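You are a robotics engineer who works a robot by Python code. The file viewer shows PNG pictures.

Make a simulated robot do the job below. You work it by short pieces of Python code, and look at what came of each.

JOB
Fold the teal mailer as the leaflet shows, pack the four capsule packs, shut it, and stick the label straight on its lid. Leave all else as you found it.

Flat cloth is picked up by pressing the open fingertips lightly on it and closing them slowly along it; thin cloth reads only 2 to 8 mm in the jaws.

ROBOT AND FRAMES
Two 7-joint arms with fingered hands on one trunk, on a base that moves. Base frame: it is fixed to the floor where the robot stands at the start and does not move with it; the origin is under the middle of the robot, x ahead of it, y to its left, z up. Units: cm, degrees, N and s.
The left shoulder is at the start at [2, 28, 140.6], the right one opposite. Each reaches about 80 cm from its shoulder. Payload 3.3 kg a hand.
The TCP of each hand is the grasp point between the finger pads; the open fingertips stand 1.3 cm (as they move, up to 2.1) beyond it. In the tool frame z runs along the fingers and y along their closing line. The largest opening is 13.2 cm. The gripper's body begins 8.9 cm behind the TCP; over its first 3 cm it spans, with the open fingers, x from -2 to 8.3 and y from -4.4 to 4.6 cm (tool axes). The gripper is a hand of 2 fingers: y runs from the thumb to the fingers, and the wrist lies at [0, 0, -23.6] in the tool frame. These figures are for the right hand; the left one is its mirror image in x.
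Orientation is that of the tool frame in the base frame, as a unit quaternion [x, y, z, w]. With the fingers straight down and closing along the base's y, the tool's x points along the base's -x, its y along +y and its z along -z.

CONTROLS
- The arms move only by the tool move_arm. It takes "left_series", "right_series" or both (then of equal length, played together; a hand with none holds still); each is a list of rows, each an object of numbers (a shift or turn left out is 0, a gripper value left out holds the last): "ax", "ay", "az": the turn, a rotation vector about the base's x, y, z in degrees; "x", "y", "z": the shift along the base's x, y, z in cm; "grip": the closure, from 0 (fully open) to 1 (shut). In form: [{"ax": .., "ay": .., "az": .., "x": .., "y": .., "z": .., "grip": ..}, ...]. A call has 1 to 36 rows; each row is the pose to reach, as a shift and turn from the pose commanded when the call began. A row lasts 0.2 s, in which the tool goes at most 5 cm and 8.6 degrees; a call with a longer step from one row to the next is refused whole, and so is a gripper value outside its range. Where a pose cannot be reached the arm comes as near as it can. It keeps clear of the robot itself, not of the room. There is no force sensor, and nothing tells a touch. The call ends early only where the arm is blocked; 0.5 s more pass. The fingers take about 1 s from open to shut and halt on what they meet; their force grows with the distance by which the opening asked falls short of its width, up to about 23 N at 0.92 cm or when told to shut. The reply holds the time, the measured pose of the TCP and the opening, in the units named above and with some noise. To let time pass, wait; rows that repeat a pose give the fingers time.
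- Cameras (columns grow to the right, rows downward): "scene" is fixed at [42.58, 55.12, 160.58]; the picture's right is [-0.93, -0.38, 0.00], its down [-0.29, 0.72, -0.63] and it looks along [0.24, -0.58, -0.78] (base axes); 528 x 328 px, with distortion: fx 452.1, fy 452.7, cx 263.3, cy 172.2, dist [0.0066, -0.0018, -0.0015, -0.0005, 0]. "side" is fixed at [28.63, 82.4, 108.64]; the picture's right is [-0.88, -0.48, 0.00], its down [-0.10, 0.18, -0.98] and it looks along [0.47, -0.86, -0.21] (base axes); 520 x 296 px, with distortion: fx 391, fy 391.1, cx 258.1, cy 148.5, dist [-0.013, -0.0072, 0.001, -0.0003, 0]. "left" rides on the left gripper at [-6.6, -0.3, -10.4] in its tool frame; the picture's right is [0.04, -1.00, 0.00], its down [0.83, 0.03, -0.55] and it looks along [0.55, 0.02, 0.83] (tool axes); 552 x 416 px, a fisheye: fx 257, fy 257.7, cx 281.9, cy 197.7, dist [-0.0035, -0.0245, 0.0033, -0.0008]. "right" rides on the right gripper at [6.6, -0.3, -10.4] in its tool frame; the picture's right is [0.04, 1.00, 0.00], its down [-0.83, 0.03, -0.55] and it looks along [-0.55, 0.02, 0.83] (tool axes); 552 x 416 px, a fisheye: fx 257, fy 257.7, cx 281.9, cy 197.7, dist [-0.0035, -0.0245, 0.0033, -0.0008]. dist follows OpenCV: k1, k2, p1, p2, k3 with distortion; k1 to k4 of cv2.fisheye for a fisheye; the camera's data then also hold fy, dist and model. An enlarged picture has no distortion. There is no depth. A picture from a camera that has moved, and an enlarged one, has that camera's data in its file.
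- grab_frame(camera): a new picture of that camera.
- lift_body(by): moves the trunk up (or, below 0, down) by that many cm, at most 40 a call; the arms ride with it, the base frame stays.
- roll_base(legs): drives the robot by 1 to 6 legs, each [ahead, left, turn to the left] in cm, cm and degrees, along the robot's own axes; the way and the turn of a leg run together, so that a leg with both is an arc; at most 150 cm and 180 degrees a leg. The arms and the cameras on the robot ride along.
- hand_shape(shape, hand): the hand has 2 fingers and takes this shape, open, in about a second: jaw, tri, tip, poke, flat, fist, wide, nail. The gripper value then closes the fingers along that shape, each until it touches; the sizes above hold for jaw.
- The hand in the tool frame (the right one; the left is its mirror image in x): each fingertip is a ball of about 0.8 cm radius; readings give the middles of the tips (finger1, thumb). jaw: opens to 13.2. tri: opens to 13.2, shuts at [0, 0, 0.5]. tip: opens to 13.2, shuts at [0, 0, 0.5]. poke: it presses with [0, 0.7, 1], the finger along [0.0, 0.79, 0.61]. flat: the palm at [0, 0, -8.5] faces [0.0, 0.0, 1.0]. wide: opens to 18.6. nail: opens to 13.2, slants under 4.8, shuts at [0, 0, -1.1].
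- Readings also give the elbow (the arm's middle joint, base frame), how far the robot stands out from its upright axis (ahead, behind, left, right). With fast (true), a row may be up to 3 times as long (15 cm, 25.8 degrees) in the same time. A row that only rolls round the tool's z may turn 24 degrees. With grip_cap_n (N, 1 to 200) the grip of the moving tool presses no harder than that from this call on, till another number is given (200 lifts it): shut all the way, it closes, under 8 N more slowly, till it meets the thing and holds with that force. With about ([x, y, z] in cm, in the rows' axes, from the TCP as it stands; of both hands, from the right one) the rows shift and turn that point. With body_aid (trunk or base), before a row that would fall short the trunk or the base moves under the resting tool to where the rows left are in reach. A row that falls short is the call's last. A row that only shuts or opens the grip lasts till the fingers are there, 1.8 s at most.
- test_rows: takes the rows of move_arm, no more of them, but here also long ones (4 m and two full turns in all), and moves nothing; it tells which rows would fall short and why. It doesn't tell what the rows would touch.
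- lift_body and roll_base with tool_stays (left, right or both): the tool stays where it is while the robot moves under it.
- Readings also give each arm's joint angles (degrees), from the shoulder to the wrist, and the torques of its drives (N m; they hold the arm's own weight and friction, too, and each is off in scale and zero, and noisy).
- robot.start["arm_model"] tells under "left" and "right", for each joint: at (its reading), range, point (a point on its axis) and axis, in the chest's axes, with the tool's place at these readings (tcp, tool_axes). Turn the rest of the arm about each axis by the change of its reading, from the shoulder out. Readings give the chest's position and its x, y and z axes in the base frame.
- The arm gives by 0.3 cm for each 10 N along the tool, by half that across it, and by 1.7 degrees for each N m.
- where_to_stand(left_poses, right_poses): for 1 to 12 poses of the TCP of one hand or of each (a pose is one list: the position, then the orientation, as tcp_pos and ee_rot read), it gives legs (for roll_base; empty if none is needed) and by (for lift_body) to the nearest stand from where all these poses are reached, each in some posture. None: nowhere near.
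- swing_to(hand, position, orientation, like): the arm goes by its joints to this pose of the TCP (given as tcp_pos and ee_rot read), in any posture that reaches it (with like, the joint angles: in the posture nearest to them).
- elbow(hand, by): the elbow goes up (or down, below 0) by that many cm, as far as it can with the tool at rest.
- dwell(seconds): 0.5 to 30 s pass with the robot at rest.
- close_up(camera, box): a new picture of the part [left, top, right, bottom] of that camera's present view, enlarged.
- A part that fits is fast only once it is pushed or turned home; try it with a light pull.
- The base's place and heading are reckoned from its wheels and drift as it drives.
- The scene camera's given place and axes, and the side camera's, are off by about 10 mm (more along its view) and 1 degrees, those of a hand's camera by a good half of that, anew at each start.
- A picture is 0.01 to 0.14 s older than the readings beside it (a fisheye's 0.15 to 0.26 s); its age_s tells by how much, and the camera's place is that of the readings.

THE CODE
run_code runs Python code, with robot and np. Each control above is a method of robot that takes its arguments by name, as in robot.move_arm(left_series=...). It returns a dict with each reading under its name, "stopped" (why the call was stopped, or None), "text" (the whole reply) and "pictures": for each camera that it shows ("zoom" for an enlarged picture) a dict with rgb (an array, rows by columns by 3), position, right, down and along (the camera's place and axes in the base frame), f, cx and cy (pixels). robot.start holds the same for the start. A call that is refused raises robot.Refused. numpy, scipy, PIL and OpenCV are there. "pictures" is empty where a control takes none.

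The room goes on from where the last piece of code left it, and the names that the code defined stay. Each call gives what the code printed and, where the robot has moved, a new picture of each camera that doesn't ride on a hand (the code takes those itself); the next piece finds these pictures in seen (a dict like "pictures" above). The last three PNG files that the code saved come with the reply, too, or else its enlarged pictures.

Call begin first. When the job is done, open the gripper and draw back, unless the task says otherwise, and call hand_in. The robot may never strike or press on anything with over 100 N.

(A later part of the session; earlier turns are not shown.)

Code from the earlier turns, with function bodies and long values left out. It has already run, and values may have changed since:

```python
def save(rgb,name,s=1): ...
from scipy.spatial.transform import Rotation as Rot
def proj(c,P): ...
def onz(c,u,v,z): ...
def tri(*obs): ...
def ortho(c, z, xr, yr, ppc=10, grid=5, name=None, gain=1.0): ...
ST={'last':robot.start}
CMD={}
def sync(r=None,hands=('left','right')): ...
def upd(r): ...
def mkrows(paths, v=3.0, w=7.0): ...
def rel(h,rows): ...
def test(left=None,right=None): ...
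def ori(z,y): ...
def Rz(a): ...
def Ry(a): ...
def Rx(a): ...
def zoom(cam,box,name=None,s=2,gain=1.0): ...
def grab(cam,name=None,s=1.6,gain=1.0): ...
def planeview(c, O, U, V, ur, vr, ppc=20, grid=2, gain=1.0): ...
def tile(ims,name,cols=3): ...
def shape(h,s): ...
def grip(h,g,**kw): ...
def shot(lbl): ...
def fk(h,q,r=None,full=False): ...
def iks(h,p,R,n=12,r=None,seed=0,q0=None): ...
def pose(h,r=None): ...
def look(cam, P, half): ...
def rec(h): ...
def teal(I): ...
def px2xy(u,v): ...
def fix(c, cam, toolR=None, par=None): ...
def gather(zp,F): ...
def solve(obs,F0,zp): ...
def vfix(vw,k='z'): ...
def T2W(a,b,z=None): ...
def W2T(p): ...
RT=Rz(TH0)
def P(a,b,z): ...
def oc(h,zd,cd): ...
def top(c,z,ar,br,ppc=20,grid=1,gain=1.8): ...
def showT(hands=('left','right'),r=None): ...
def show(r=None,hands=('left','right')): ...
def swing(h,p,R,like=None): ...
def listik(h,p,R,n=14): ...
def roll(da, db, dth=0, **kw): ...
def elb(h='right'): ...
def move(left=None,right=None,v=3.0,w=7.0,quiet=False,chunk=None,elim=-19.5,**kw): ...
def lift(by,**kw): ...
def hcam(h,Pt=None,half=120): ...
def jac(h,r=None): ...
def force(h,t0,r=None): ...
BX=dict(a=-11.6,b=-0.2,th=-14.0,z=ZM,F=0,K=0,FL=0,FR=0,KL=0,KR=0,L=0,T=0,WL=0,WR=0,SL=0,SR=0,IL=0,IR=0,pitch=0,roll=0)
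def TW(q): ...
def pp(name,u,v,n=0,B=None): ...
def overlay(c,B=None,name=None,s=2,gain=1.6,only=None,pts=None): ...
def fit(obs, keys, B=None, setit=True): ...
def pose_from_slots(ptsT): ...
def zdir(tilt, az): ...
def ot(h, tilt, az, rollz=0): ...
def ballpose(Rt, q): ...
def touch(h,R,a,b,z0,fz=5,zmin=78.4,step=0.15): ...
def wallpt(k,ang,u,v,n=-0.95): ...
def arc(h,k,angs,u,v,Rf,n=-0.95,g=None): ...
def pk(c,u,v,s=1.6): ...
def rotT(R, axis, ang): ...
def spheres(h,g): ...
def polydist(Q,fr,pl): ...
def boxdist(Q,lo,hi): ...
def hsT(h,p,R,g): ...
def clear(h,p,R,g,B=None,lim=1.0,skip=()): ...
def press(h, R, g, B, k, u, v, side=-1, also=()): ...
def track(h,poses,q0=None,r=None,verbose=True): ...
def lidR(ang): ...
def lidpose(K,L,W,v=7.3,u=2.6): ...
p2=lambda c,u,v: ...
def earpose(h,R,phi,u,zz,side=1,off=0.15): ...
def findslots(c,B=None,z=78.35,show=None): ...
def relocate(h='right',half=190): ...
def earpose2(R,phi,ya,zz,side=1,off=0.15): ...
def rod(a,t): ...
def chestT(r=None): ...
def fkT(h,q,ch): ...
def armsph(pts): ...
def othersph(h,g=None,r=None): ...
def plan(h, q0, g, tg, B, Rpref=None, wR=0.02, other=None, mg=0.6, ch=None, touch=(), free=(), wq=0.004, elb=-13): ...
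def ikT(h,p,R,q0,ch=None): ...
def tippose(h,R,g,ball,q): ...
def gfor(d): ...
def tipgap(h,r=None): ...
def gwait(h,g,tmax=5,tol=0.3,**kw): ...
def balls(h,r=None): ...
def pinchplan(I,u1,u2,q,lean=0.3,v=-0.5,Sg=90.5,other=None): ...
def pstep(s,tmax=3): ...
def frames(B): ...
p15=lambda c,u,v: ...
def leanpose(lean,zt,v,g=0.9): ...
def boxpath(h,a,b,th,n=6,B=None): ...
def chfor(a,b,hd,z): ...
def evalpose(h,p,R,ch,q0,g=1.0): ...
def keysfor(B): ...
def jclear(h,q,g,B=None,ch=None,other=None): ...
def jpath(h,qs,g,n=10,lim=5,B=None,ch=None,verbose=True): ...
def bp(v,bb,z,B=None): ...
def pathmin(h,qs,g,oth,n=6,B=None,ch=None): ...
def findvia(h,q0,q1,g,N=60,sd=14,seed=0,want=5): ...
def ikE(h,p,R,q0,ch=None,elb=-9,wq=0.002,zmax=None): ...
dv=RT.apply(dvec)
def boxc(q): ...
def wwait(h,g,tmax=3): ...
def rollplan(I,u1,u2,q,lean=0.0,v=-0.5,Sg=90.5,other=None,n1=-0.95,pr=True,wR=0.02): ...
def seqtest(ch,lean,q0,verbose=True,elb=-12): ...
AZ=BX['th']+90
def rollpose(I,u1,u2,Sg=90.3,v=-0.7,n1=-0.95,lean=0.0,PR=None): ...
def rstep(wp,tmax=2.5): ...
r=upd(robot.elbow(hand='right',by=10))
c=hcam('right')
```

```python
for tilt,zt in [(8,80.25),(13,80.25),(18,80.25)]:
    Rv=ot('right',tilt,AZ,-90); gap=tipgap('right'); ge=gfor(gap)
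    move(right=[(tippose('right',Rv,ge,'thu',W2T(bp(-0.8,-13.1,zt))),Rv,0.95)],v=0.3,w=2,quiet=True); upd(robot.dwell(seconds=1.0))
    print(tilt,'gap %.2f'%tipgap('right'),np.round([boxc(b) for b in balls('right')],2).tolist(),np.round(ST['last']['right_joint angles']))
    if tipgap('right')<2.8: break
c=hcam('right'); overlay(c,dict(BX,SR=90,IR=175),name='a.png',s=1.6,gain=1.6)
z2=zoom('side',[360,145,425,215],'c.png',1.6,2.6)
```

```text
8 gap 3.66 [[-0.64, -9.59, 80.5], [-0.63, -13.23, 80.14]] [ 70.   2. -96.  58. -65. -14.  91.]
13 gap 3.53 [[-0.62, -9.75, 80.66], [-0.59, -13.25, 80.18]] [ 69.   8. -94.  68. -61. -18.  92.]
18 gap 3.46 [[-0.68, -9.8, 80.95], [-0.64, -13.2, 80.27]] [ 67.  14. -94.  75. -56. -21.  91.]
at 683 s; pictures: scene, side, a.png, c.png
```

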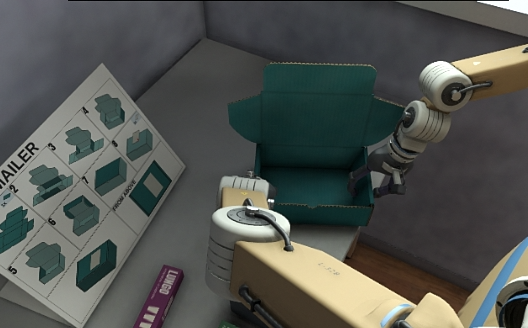

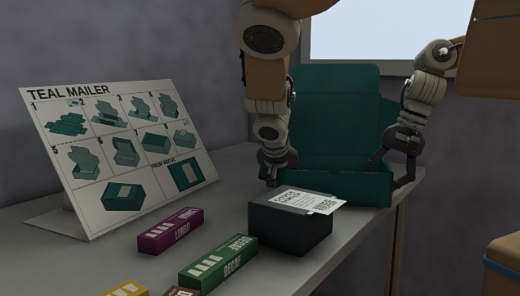

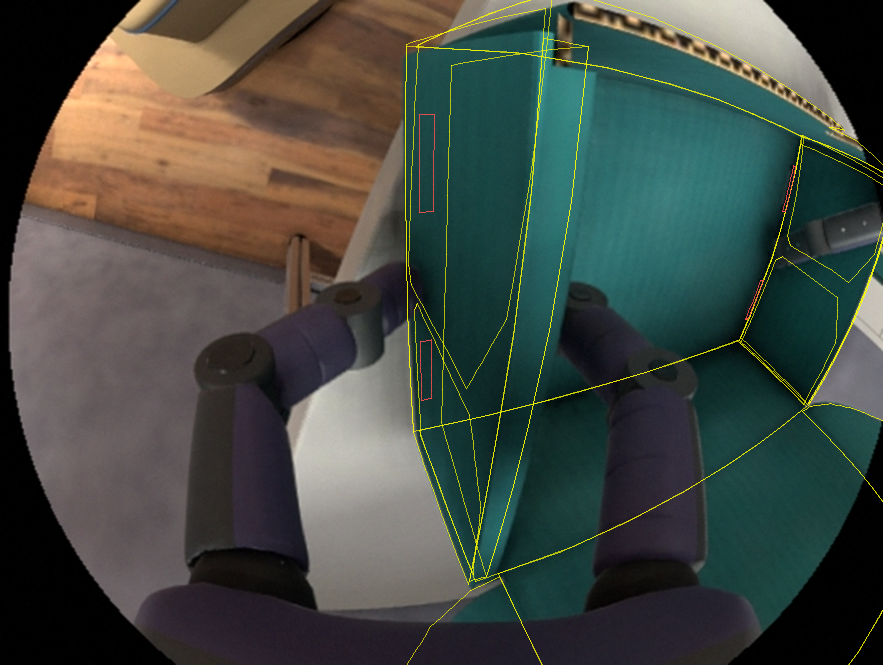

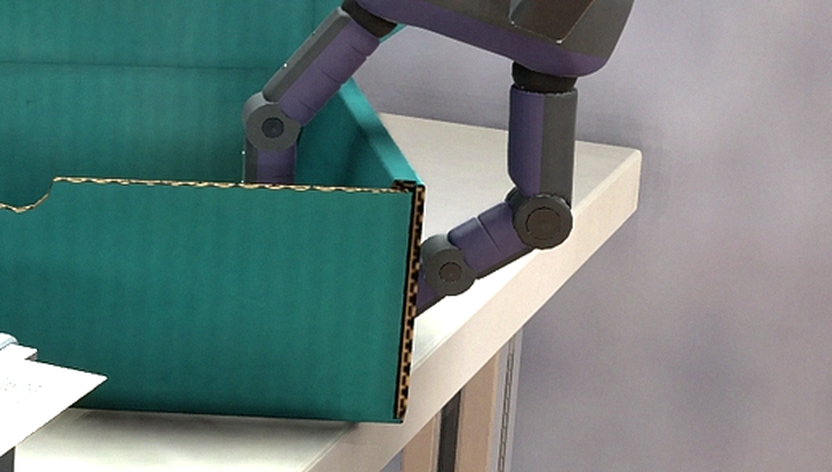

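```python
gwait('right',0.78,tmax=2,grip_cap_n=200)
Rv=ot('right',5,AZ,-90)
move(right=[(tippose('right',Rv,0.78,'thu',W2T(bp(-0.5,-13.4,79.5))),Rv,0.78)],v=0.4,w=2)
print(np.round([boxc(b) for b in balls('right')],2).tolist())
for g,zt in ((0.86,79.55),(0.92,79.65),(0.97,79.7),(1.0,79.75)):
    ge=max(0.86,min(g,gfor(tipgap('right'))+0.04))
    move(right=[(tippose('right',Rv,ge,'thu',W2T(bp(-0.5,-13.25,zt))),Rv,g)],v=0.3,w=2,quiet=True); upd(robot.dwell(seconds=1.5))
    print(g,'gap %.2f'%tipgap('right'),np.round([boxc(b) for b in balls('right')],2).tolist(),np.round(ST['last']['right_joint angles']))
    if tipgap('right')<2.6: break
c=hcam('right'); overlay(c,dict(BX,SR=90,IR=180),name='a.png',s=1.6,gain=1.6)
z2=zoom('side',[360,145,425,215],'c.png',1.6,2.6)
```

```text
g 0.78 gap 3.99 want 4.50 after 2.0 s [[0.03, 2.2, 0.53], [0.0, -1.78, 0.27]]
right T [-24.13   9.89  79.69] err [-0.17 -0.22 -0.45] rerr 0.5 z [ 0.08  0.04 -1.  ] open 2.92 elb [-44.   1. 117.] q [70, -3, -97, 47, -66, -11, 87]
[[-0.41, -9.18, 79.5], [-0.35, -13.32, 79.29]]
0.86 gap 3.20 [[-0.44, -10.18, 79.54], [-0.5, -13.37, 79.32]] [ 70.  -2. -97.  50. -66. -12.  88.]
0.92 gap 2.16 [[-0.28, -10.99, 79.57], [-0.21, -13.15, 79.38]] [ 70.  -1. -96.  51. -67. -12.  88.]
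at 694 s; pictures: scene, side, a.png, c.png
```

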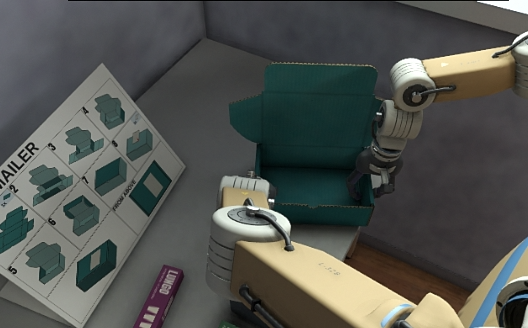

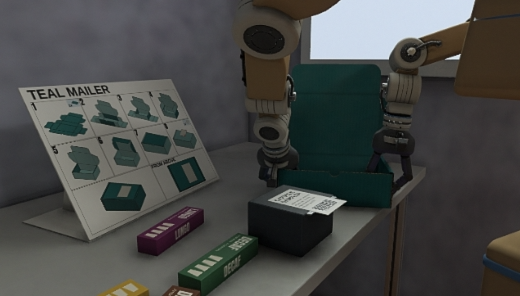

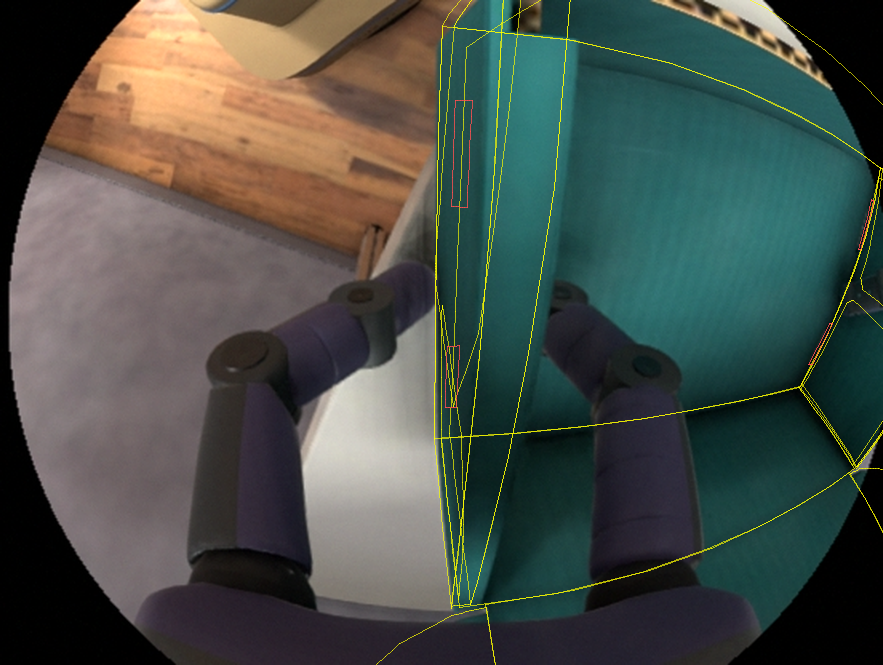

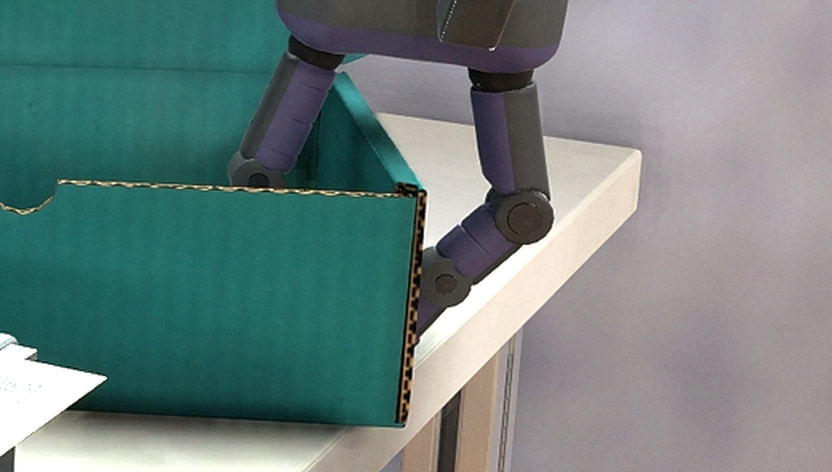

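```python
def leanR(lean,zt,v,bb=-12.07,tilt=0):
    A=Rz(BX['th']).apply([1,0,0]); Bv=Rz(BX['th']).apply([0,1,0]); zd=np.sin(np.radians(lean))*A+[0,0,-np.cos(np.radians(lean))]
    R=RT*Rot.from_rotvec(-np.radians(tilt)*A*-1)*ori(zd,Bv); return (ballpose(R,W2T(bp(v,bb,zt))),R)
print(leanR(0,79.6,0,tilt=5)[1].apply([0,0,1]),Rv.apply([0,0,1]))
for cand in [None,(-56,38,-26.6,124),(-54,40,-15,124),(-52,38,-10,122)]:
    ch=chestT() if cand is None else chfor(*cand); q=np.array(ST['last']['right_joint angles']); print(cand)
    for ln in (0,15,30,42):
        p,R=leanR(ln,79.6,0.3); q,t=ikE('right',p,R,q,ch); o=jclear('right',q,0.95,dict(BX,SR=90,IR=180),ch,othersph('left'))[0]
        print('  ',ln,t,{k:(round(d,1),l) for k,(d,l) in o.items() if d<3 and k in('trunk','other','F','disp','label','PR')})
```

```text
[ 0.08  0.03 -1.  ] [ 0.08  0.03 -1.  ]
None
   0 q [73, -12, -110, 32, -67, 4, 86] e 0.01 elb [-43.   6. 118.] {'PR': (np.float64(2.2), 'thu0')}
   15 q [72, -13, -110, 47, -69, -17, 100] e 0.00 elb [-43.   6. 118.] {'F': (np.float64(1.0), 'cam'), 'PR': (np.float64(1.2), 'cam')}
   30 q [58, -14, -87, 44, -73, -59, 90] e 0.00 elb [-45.   8. 113.] {'F': (np.float64(1.0), 'cam'), 'PR': (np.float64(1.3), 'body')}
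   42 q [47, -13, -80, 48, -54, -85, 72] e 0.00 elb [-48.   9. 109.] {'F': (np.float64(0.1), 'body'), 'PR': (np.float64(-0.1), 'body')}
(-56, 38, -26.6, 124)
   0 q [80, 3, -109, 64, -68, 0, 100] e 0.00 elb [-41.   1. 118.] {'PR': (np.float64(2.2), 'thu0')}
   15 q [84, -4, -120, 74, -67, -11, 119] e 0.00 elb [-40.   4. 120.] {'F': (np.float64(1.0), 'cam'), 'PR': (np.float64(1.2), 'cam')}
   30 q [83, -16, -129, 74, -73, -19, 134] e 0.01 elb [-38.   9. 119.] {'F': (np.float64(1.0), 'cam'), 'PR': (np.float64(1.4), 'body')}
   42 q [74, -23, -129, 64, -84, -30, 138] e 0.04 elb [-39.  13. 115.] {'F': (np.float64(0.2), 'body'), 'PR': (np.float64(-0.1), 'body')}
(-54, 40, -15, 124)
   0 q [80, 27, -108, 91, -68, -9, 114] e 0.00 elb [-37.  -5. 119.] {'PR': (np.float64(2.2), 'thu0')}
   15 q [87, 14, -123, 98, -67, -19, 135] e 0.00 elb [-33.   1. 121.] {'F': (np.float64(1.0), 'cam'), 'PR': (np.float64(1.2), 'cam')}
   30 q [87, -4, -135, 97, -73, -22, 156] e 0.00 elb [-31.   9. 121.] {'F': (np.float64(1.0), 'cam'), 'PR': (np.float64(1.4), 'body')}
   42 q [81, -15, -139, 89, -84, -23, 166] e 0.01 elb [-31.  15. 118.] {'F': (np.float64(0.1), 'body'), 'PR': (np.float64(-0.1), 'body')}
(-52, 38, -10, 122)
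   0 q [84, 33, -112, 108, -68, -12, 128] e 0.00 elb [-32.  -8. 119.] {'PR': (np.float64(2.2), 'thu0')}
   15 q [92, 14, -128, 113, -67, -19, 152] e 0.00 elb [-28.   0. 122.] {'F': (np.float64(1.0), 'cam'), 'PR': (np.float64(1.2), 'cam')}
   30 q [89, -4, -134, 110, -79, -20, 172] e 0.02 elb [-26.   9. 120.] {'F': (np.float64(1.0), 'cam'), 'PR': (np.float64(1.4), 'body')}
   42 q [85, -15, -138, 97, -84, -15, 172] e 1.94 elb [-27.  15. 118.] {'F': (np.float64(0.3), 'body'), 'PR': (np.float64(0.1), 'body')}
at 694 s; pictures: none, as the robot has not moved
```

```python
pL,Rl=CMD['left']
move(left=[(pL-0.35*dv,Rl,None)],v=0.3,quiet=True); gwait('left',0.65,tmax=2,grip_cap_n=200)
pL=CMD['left'][0]; up=np.array([0,0,1.])
move(left=[(pL+3*up,Rl,None),(pL+10*up,Rl,None)],v=1.2)
cz=hcam('left',TW(pp('base',0,-11.8,2))[0],70); save(np.clip(cz['rgb']*2.6,0,255),'a.png',1.4)
c=fix(zoom('scene',[320,150,400,230]),'scene'); save(np.clip(c['rgb']*2.6,0,255),'c.png',1.6)
```

```text
g 0.65 gap 6.08 want 6.20 after 0.0 s [[-0.06, 3.07, 0.54], [0.04, -3.01, 0.45]]
left T [-2.84 19.87 89.82] err [-0.    0.1  -0.35] rerr 0.6 z [ 0.27 -0.6  -0.75] open 4.67 elb [-17.  55. 123.] q [82, 22, -114, 73, -22, -8, 10]
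at 699 s; pictures: scene, side, a.png, c.png
```

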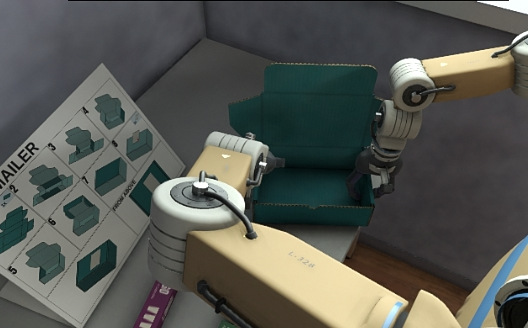

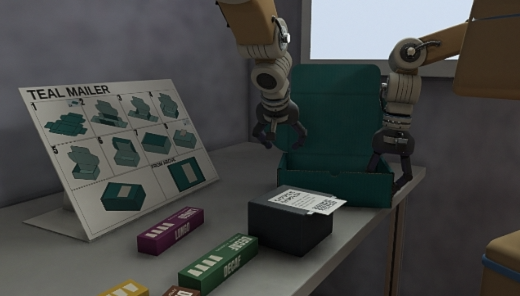

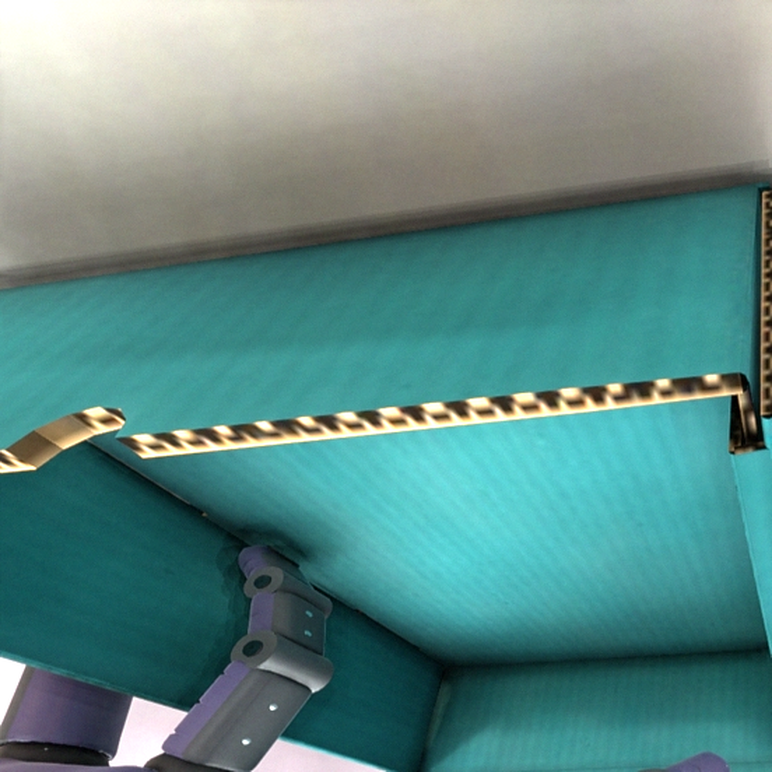

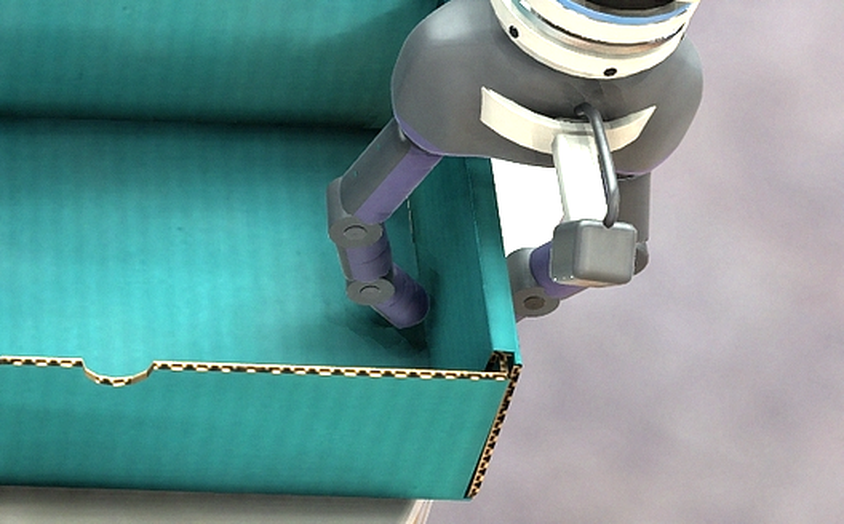

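```python
def leanL(lean,zt,v,bb):
    A=Rz(BX['th']).apply([1,0,0]); Bv=Rz(BX['th']).apply([0,1,0]); zd=np.sin(np.radians(lean))*A+[0,0,-np.cos(np.radians(lean))]
    R=RT*ori(zd,-Bv); return (ballpose(R,W2T(bp(v,bb,zt))),R)
def chk(h,p,R,g,B=None,lim=3,q0=None,pr=True):
    q,t=ikE(h,p,R,ST['last'][h+'_joint angles'] if q0 is None else q0); o=jclear(h,q,g,B,None,othersph('left' if h=='right' else 'right'))[0]
    if pr: print('  ',np.round(W2T(p),1),t,{k:'%s %.1f'%(l,d) for k,(d,l) in o.items() if d<lim})
    return q,float(t.split(' e ')[1].split()[0]),o
BX.update(SR=90,IR=180,FR=90,KR=90)
p,R=leanL(15,87,1,4); q,e,o=chk('left',p,R,0.65)
if e<0.1 and min(d for d,l in o.values())>1.5:
    move(left=[(p,R,0.65)],v=1.5,w=4)
    cz=hcam('left',TW(pp('base',0,-11.8,2))[0],60); save(np.clip(cz['rgb']*3,0,255),'a.png',1.4)
    c=hcam('left'); overlay(c,name='b.png',s=1.6)
```

```text
[-9.7 15.4 87.5] q [85, -16, -132, 29, -46, 25, 25] e 0.02 elb [-25.  39. 123.] {}
left T [-9.69 15.21 87.01] err [-0.03 -0.17 -0.45] rerr 0.5 z [ 0.11 -0.24 -0.96] open 4.67 elb [-26.  39. 122.] q [82, -16, -122, 26, -52, 19, 16]
at 702 s; pictures: scene, side, a.png, b.png
```

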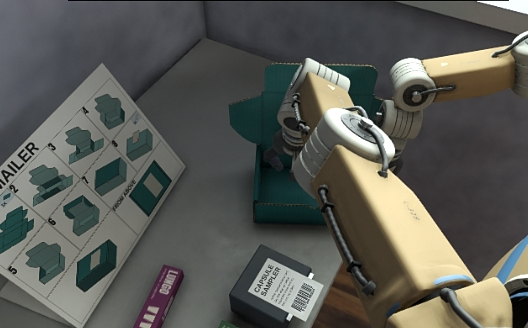

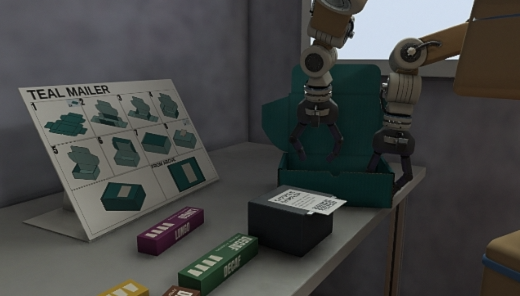

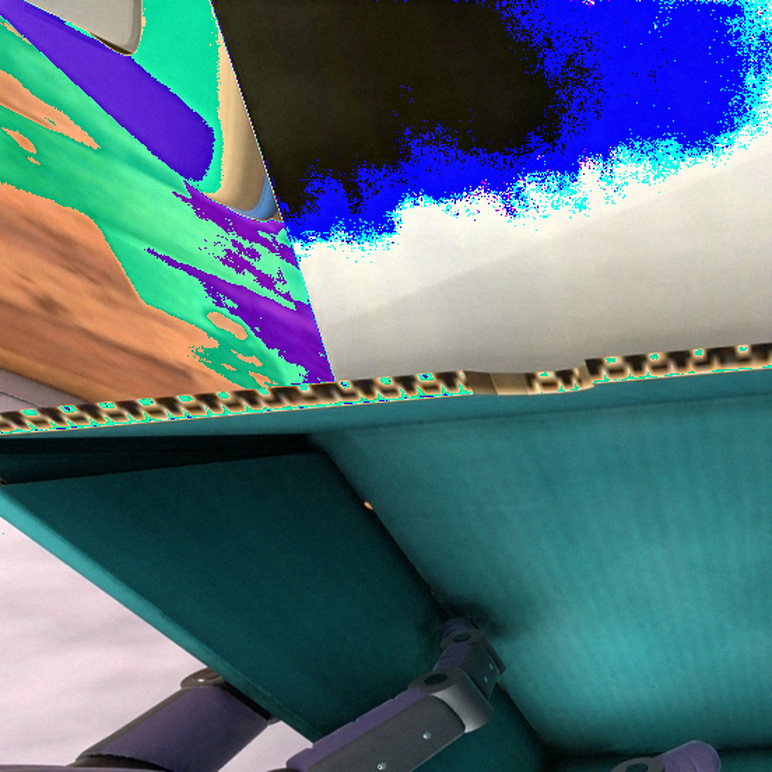

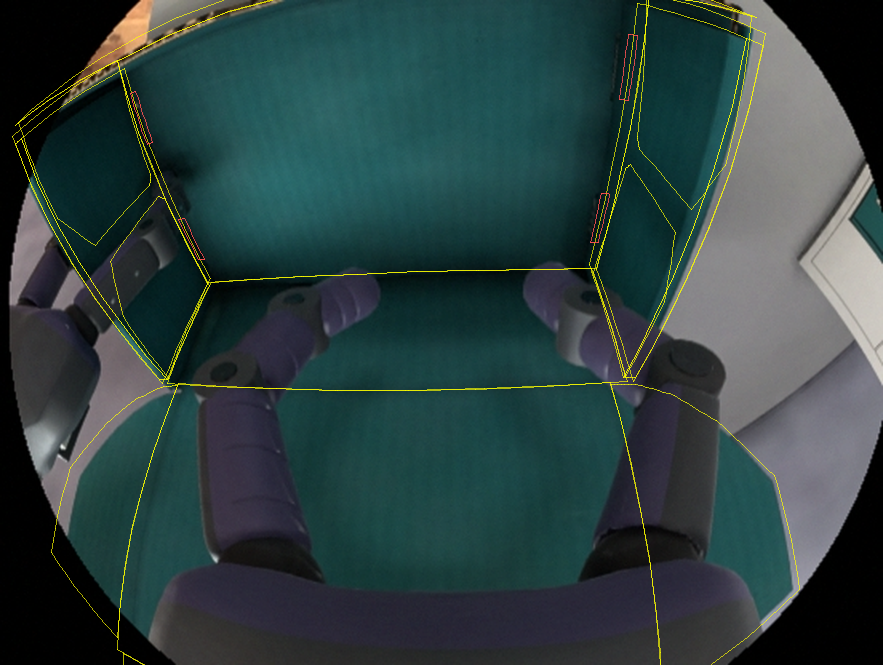

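```python
z1=zoom('left',[55,40,145,180],None); z2=zoom('left',[345,10,425,170],None)
def enh(c,gain=4.0,gam=0.7): return np.clip(255*np.clip(c['rgb'].astype(float)*gain/255,0,1)**gam,0,255)
save(enh(z1),'a.png',1.8); save(enh(z2,2.5),'b.png',1.8)
```

```text
at 702 s; pictures: a.png, b.png
```

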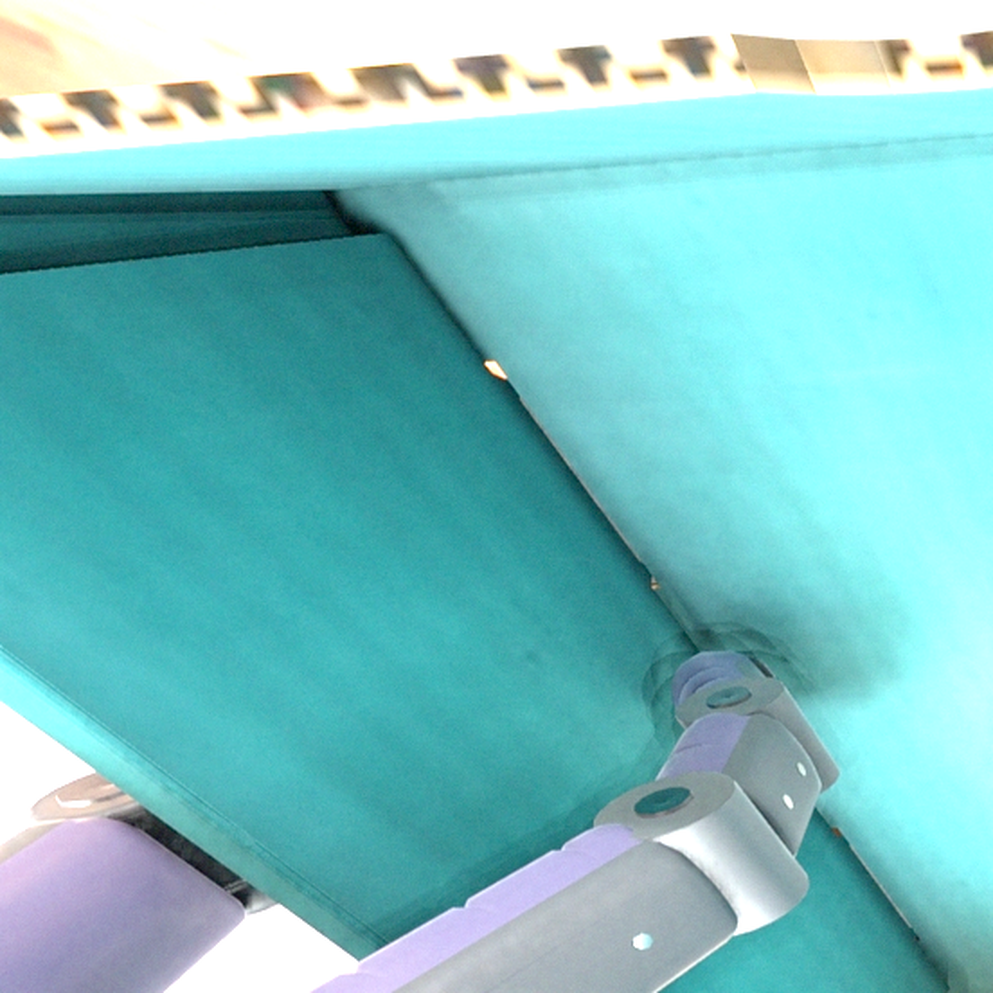

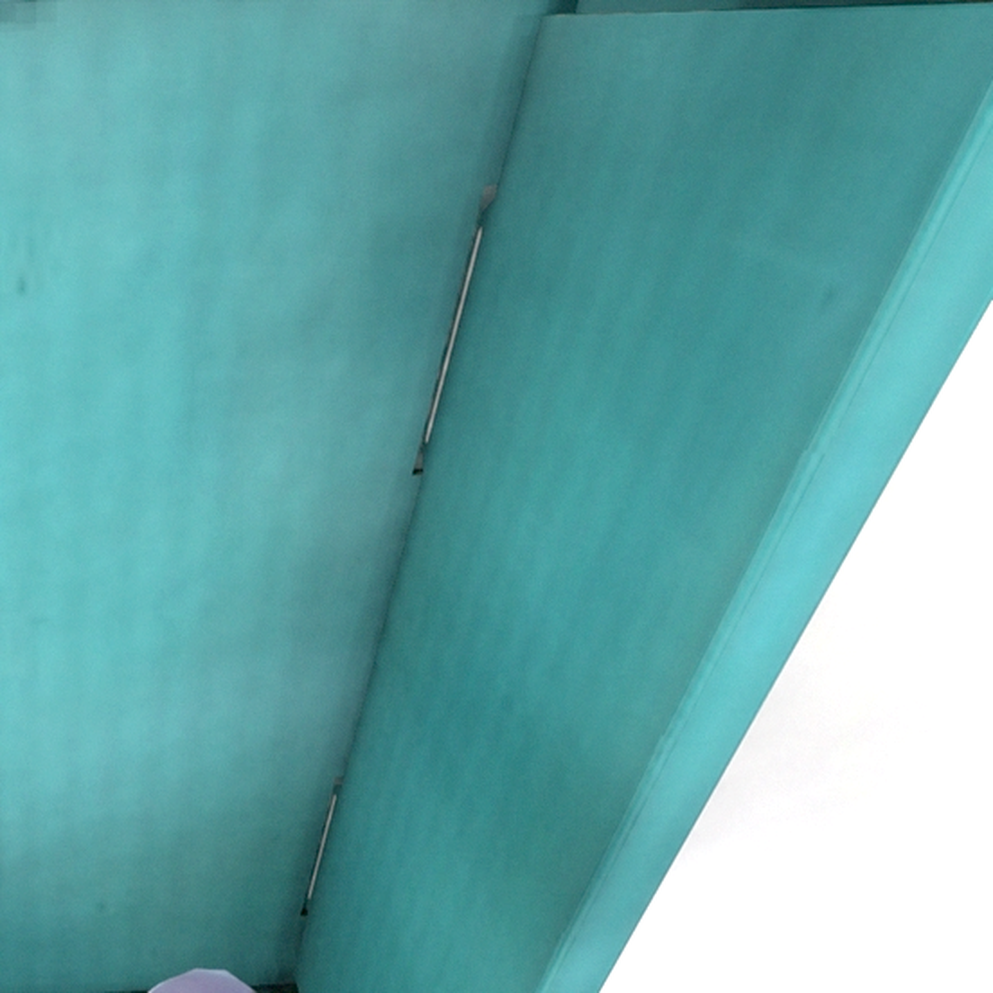

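```python
pR,Rv=CMD['right']
gwait('right',0.86,tmax=1.5)
move(right=[(tippose('right',Rv,0.75,'thu',W2T(bp(-0.4,-14.2,79.9))),Rv,0.75)],v=0.4,quiet=True); gwait('right',0.75,tmax=1.5)
print(np.round([boxc(b) for b in balls('right')],2).tolist())
z1=zoom('left',[55,40,145,180],None); save(enh(z1),'a.png',1.8)
z2=zoom('side',[360,145,425,215],'c.png',1.6,2.6)
```

```text
g 0.86 gap 3.47 want 3.43 after 0.0 s [[-0.04, 1.74, 0.39], [0.01, -1.73, 0.45]]
   g 0.75 gap 5.09 want 4.90 after 0.0 s [[-0.04, 2.56, 0.5], [-0.03, -2.53, 0.43]]
[[-0.16, -9.48, 80.03], [-0.19, -14.56, 79.63]]
at 704 s; pictures: scene, side, a.png, c.png
```

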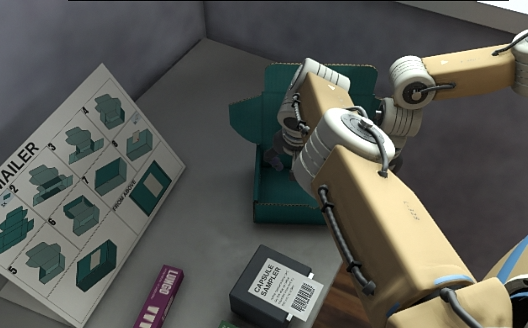

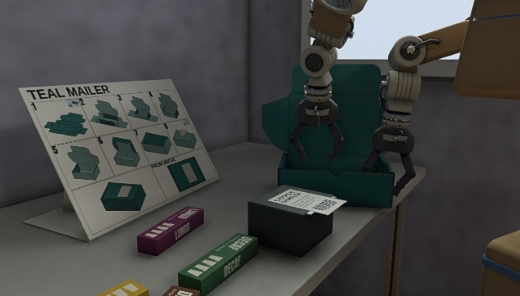

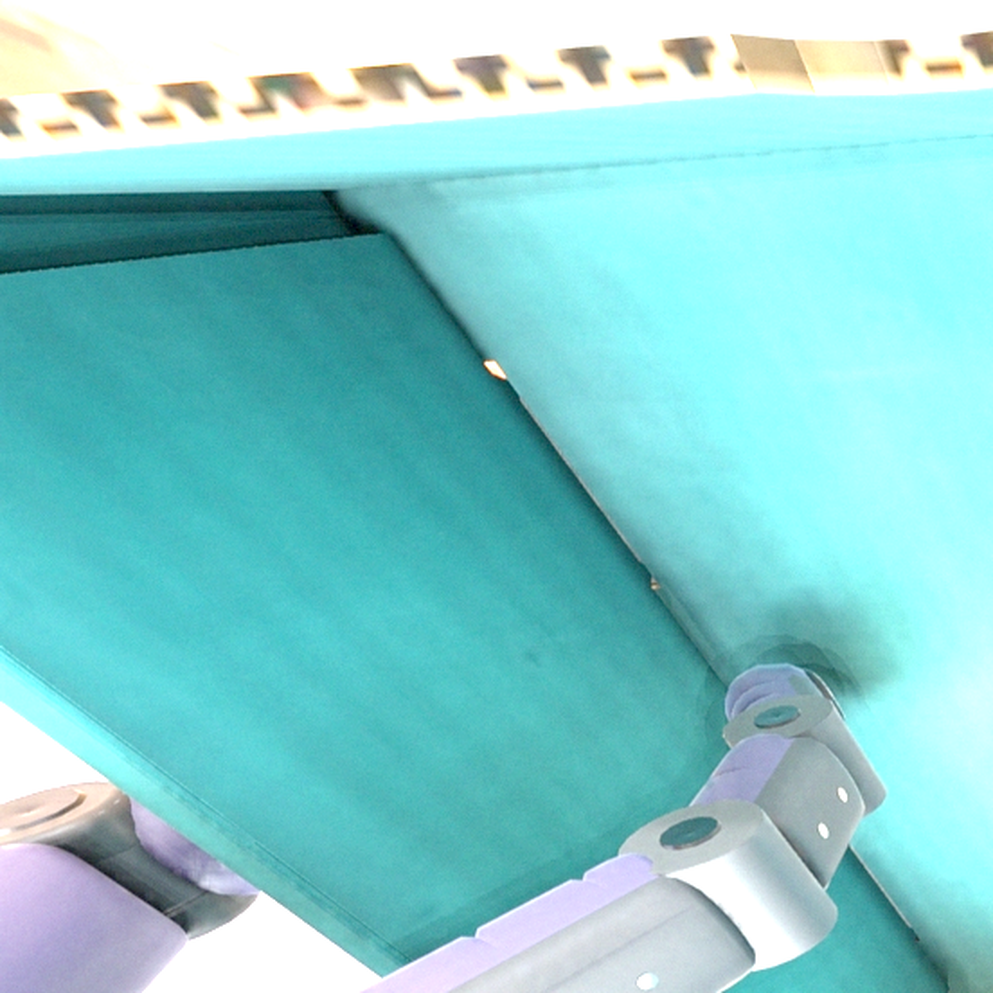

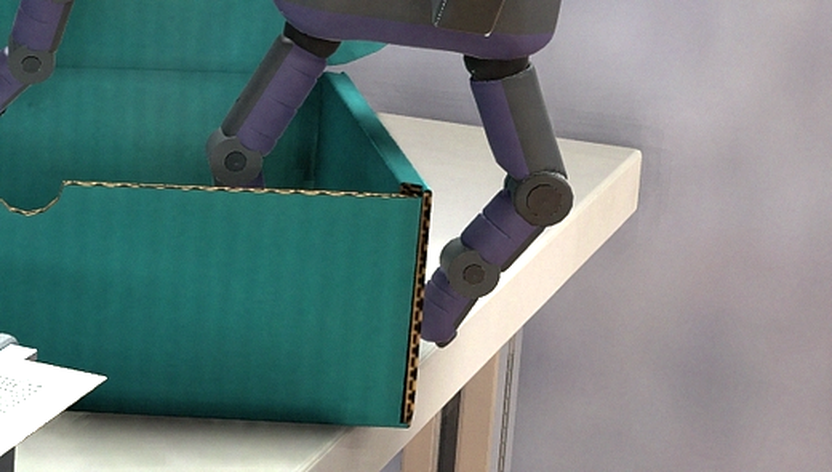

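```python
def leanR(lean,zt,v,bb=-12.07,B=None):
    B=B or BX; A=Rz(B['th']).apply([1,0,0]); Bv=Rz(B['th']).apply([0,1,0]); zd=np.sin(np.radians(lean))*A+[0,0,-np.cos(np.radians(lean))]
    R=RT*ori(zd,Bv); return (ballpose(R,W2T(bp(v,bb,zt,B))),R)
p1,R1=leanL(35,92,-6,6); chk('left',p1,R1,0.65)
p2=P(-18,36,98); R2=leanL(55,92,-6,6)[1]; chk('left',p2,R2,0.65)
move(left=[(p1,R1,0.65),(p2,R2,0.65)],v=2,w=5)
q=np.array(ST['last']['right_joint angles'])
for (a,b,th,ln) in [(-13.65,14.45,-64.6,18),(-14,14,-50,18),(-14.3,13.5,-35,18),(-14.3,13.5,-35,38),(-14.7,13,-20,38),(-15,12.5,-6,38),(-15,12.5,-6,42)]:
    B=dict(BX,a=a,b=b,th=th); p,R=leanR(ln,79.7,0,B=B); q,e,o=chk('right',p,R,0.95,B,lim=1.5,q0=q)
```

```text
[-10.9  22.7  92.4] q [91, 25, -116, 97, -34, -20, 26] e 0.00 elb [-16.  57. 126.] {}
   [-18.  36.  98.] q [74, 69, -116, 138, 6, -37, -20] e 0.01 elb [-23.  78. 123.] {}
left T [-18.14  36.06  97.69] err [-0.14  0.06 -0.31] rerr 0.6 z [ 0.36 -0.74 -0.57] open 4.67 elb [-24.  78. 121.] q [64, 70, -108, 138, 6, -38, -24]
   [-24.6   9.4  80.2] q [69, -13, -104, 45, -71, -27, 98] e 0.01 elb [-43.   7. 117.] {'base': 'finT 0.6', 'F': 'cam 1.0', 'FR': 'thuT 0.1', 'KR': 'thuT 0.1', 'SR': 'thuT -0.3', 'PR': 'cam 1.4', 'IR': 'finT -0.2', 'table': 'finT 0.9'}
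   [-23.3   6.4  80.2] q [72, -5, -108, 54, -64, -24, 83] e 0.00 elb [-44.   3. 118.] {'base': 'finT 0.6', 'F': 'cam 1.0', 'FR': 'thuT 0.1', 'KR': 'thuT 0.1', 'SR': 'thuT -0.4', 'PR': 'cam 1.4', 'IR': 'finT -0.2', 'table': 'finT 0.9'}
   [-21.3   3.7  80.2] q [74, -1, -113, 55, -55, -17, 66] e 0.00 elb [-44.   0. 119.] {'base': 'finT 0.6', 'F': 'cam 1.0', 'FR': 'thuT 0.1', 'KR': 'thuT 0.1', 'SR': 'thuT -0.4', 'PR': 'cam 1.4', 'IR': 'finT -0.2', 'table': 'finT 0.9'}
   [-21.5   3.8  80.1] q [72, 1, -120, 72, -48, -46, 77] e 0.00 elb [-45.  -0. 117.] {'base': 'finT 0.6', 'F': 'body 0.8', 'FR': 'thuT 0.1', 'KR': 'thuT 0.1', 'SR': 'thuT -0.4', 'PR': 'body 0.5', 'IR': 'finT -0.2', 'table': 'finT 0.9'}
   [-19.1   1.8  80.1] q [76, 7, -129, 73, -27, -36, 57] e 0.00 elb [-46.  -4. 119.] {'base': 'finT 0.6', 'F': 'body 0.8', 'FR': 'thuT 0.1', 'KR': 'thuT 0.1', 'SR': 'thuT -0.4', 'PR': 'body 0.5', 'IR': 'finT -0.2', 'table': 'finT 0.9'}
   [-16.6   0.5  80.1] q [75, 11, -130, 67, -15, -23, 35] e 0.00 elb [-47.  -5. 119.] {'base': 'finT 0.6', 'F': 'body 0.8', 'FR': 'thuT 0.1', 'KR': 'thuT 0.1', 'SR': 'thuT -0.4', 'PR': 'body 0.5', 'IR': 'finT -0.2', 'table': 'finT 0.9'}
   [-16.6   0.5  80.1] q [73, 13, -129, 69, -9, -27, 31] e 0.00 elb [-48.  -6. 118.] {'base': 'finT 0.6', 'F': 'body 0.2', 'FR': 'thuT 0.1', 'KR': 'thuT 0.1', 'SR': 'thuT -0.4', 'PR': 'body 0.0', 'IR': 'finT -0.2', 'table': 'finT 0.9'}
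at 707 s; pictures: scene, side
```

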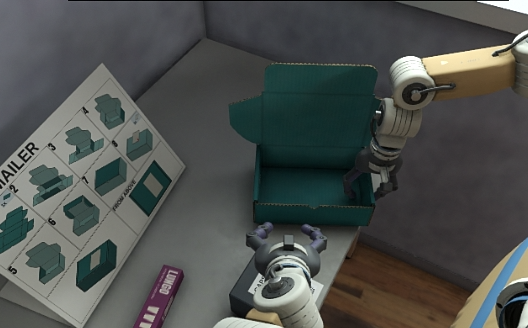

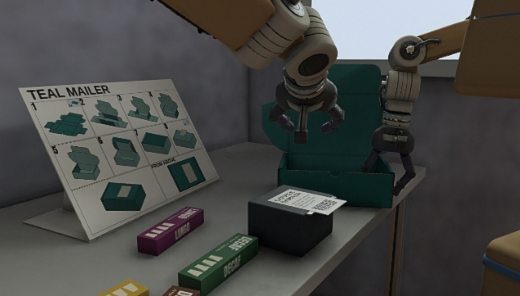

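```python
p,R=leanR(2,80.4,0); move(right=[(p,R,0.75)],v=0.5,w=3,quiet=True)
p,R=leanR(16,80.4,0); move(right=[(p,R,0.75)],v=0.5,w=3)
gwait('right',0.86,tmax=1.5); grip('right',1.0,grip_cap_n=18); upd(robot.dwell(seconds=1.0)); print(tipgap('right'),np.round([boxc(b) for b in balls('right')],2).tolist())
pth=boxpath('right',-14.3,13.5,-35,n=4); move(right=pth,v=0.8,w=2.5); BX.update(a=-14.3,b=13.5,th=-35)
c=fix(robot.grab_frame(camera='scene')['pictures']['scene'],'scene'); overlay(c,BX,'a.png',2,1.6)
```

```text
right T [-25.04   9.09  80.63] err [-0.43 -0.31 -0.23] rerr 0.2 z [ 0.12 -0.25 -0.96] open 3.37 elb [-44.   5. 117.] q [70, -10, -102, 51, -73, -26, 100]
   g 0.86 gap 3.22 want 3.43 after 0.0 s [[-0.04, 1.51, 0.39], [0.05, -1.71, 0.37]]
2.031280384388133 [[0.07, -11.47, 80.28], [0.04, -13.5, 80.21]]
right T [-21.53   3.45  80.51] err [-0.19 -0.24 -0.35] rerr 0.5 z [ 0.22 -0.16 -0.96] open 0.7 elb [-44.  -0. 120.] q [76, 0, -112, 56, -57, -15, 66]
at 716 s; pictures: scene, side, a.png
```

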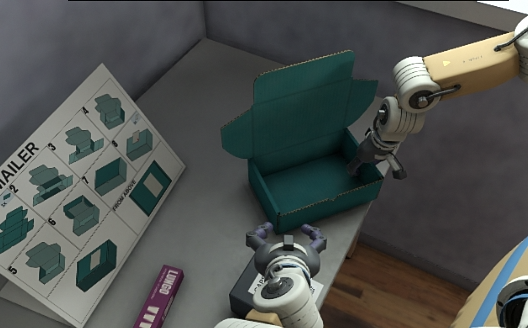

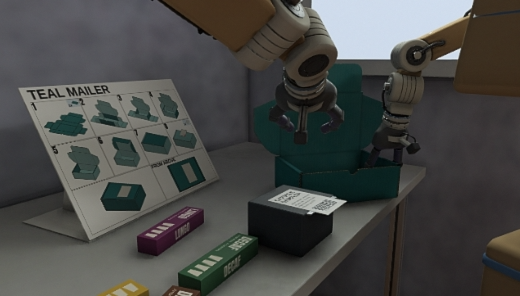

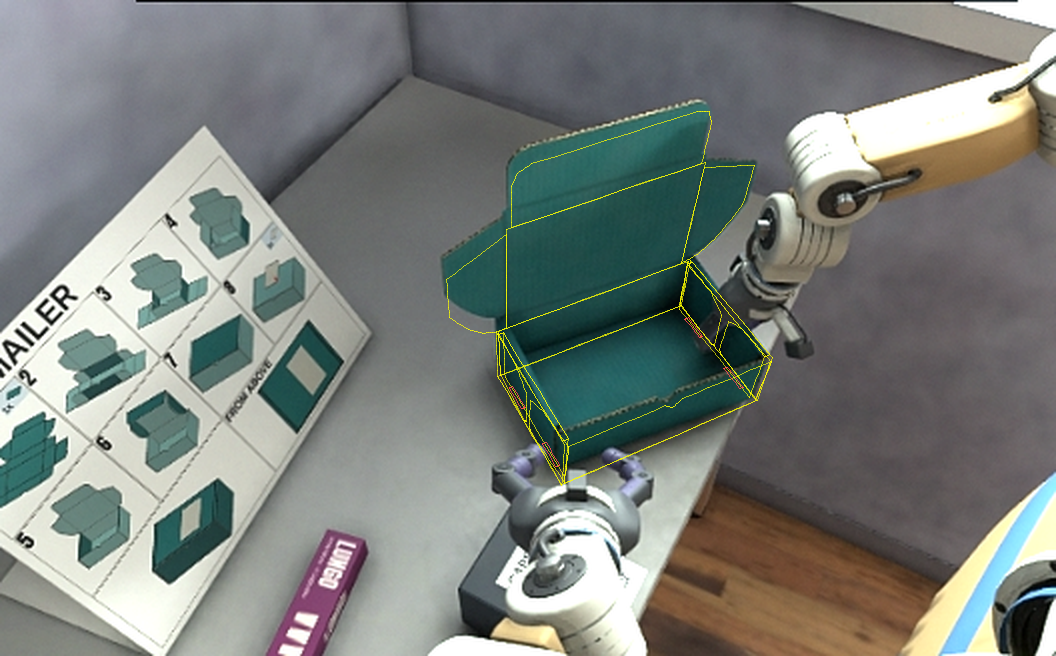

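```python
gwait('right',0.87,tmax=1.5)
p,R=leanR(35,80.4,0.3); move(right=[(p,R,0.87)],v=0.5,w=3,quiet=True)
grip('right',1.0); upd(robot.dwell(seconds=1.0))
pth=boxpath('right',-15,12.5,-3,n=4); move(right=pth,v=0.8,w=2.5); BX.update(a=-15,b=12.5,th=-3)
pth=boxpath('right',-15,12.5,-7,n=1); move(right=pth,v=0.5,w=2.0); BX.update(th=-7)
print(np.round([boxc(b) for b in balls('right')],2).tolist())
c=fix(zoom('scene',[190,30,400,250]),'scene'); overlay(c,BX,'a.png',2,1.6)
```

```text
g 0.87 gap 3.10 want 3.29 after 0.0 s [[0.0, 1.55, 0.46], [0.07, -1.55, 0.36]]
right T [-15.86   0.1   80.4 ] err [-0.25 -0.35 -0.39] rerr 0.6 z [ 0.57 -0.03 -0.82] open 0.69 elb [-48.  -6. 119.] q [75, 12, -123, 64, -21, -17, 29]
right T [-16.71   0.15  80.31] err [-0.26 -0.36 -0.48] rerr 0.2 z [ 0.57 -0.07 -0.82] open 0.69 elb [-47.  -6. 119.] q [75, 13, -122, 68, -22, -23, 33]
[[-0.0, -11.57, 79.99], [0.1, -13.47, 80.0]]
at 726 s; pictures: scene, side, a.png
```

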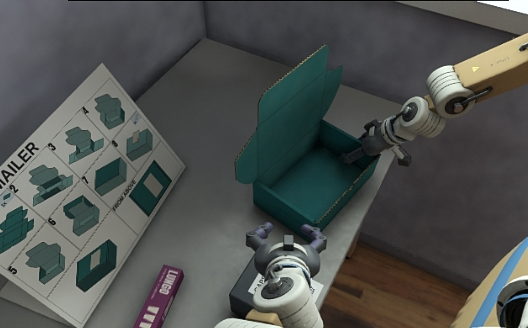

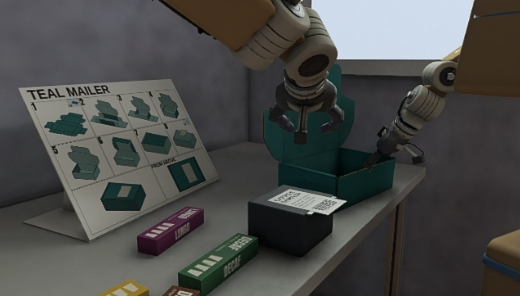

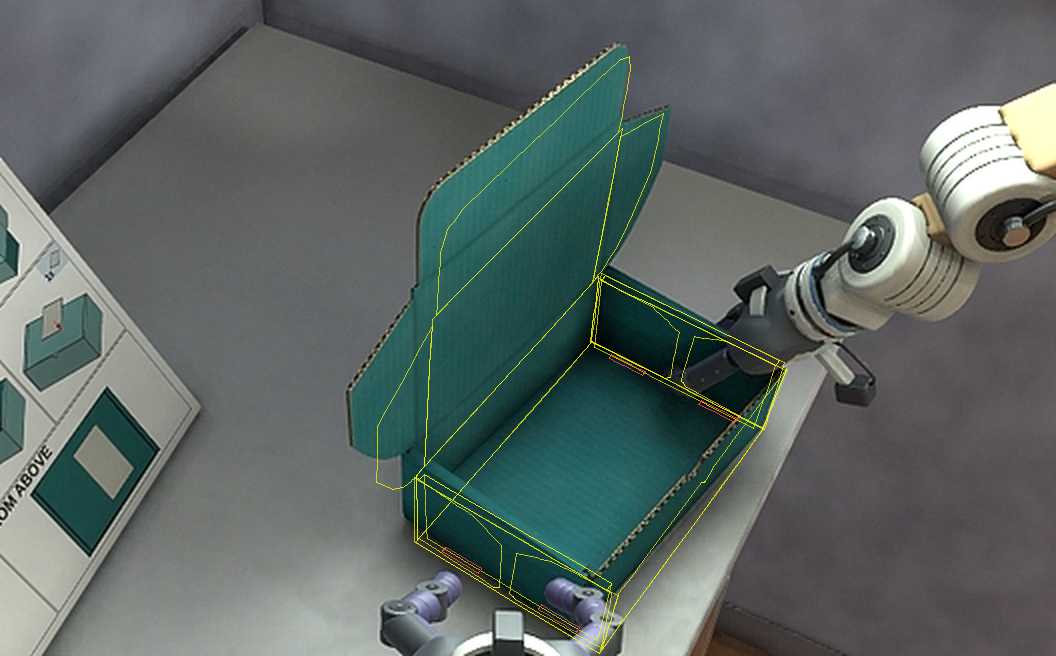

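```python
print([ (k,np.round(boxc(pp(k,u,v)),1).tolist()) for k,u,v in [('F',7.8,12.15),('K',7.85,12.15),('L',15.4,11.25),('WL',6.85,12.4),('WR',6.85,12.4),('T',7.25,8.8)]])
BX['WL']=3
obs=[pk(c,348,390,2)+('WL',6.85,12.4,0),pk(c,352,446,2)+('WL',6.85,6.6,0),pk(c,667,106,2)+('WR',6.85,12.4,0),pk(c,404,516,2)+('base',8.0,12.6,-0.15),pk(c,587,573,2)+('F',7.8,12.15,0),pk(c,609,266,2)+('K',7.85,-12.15,0)]
fit(obs,['a','b','th','L','WL'])
overlay(c,BX,'a.png',2,1.6)
print(np.round([boxc(b) for b in balls('right')],2).tolist())
```

```text
[('F', [-8.4, 12.2, 86.0]), ('K', [8.0, 12.2, 86.0]), ('L', [7.3, 11.3, 101.4]), ('WL', [6.5, 18.0, 98.4]), ('WR', [7.5, -18.1, 98.4]), ('T', [7.0, 8.8, 108.7])]
{'a': -13.92, 'b': 11.68, 'th': -12.06, 'L': -0.25, 'WL': 9.19} res [0.19 0.07 0.31 0.25 0.27 0.17]
[[-0.21, -10.95, 79.99], [0.06, -12.84, 80.0]]
at 726 s; pictures: a.png
```

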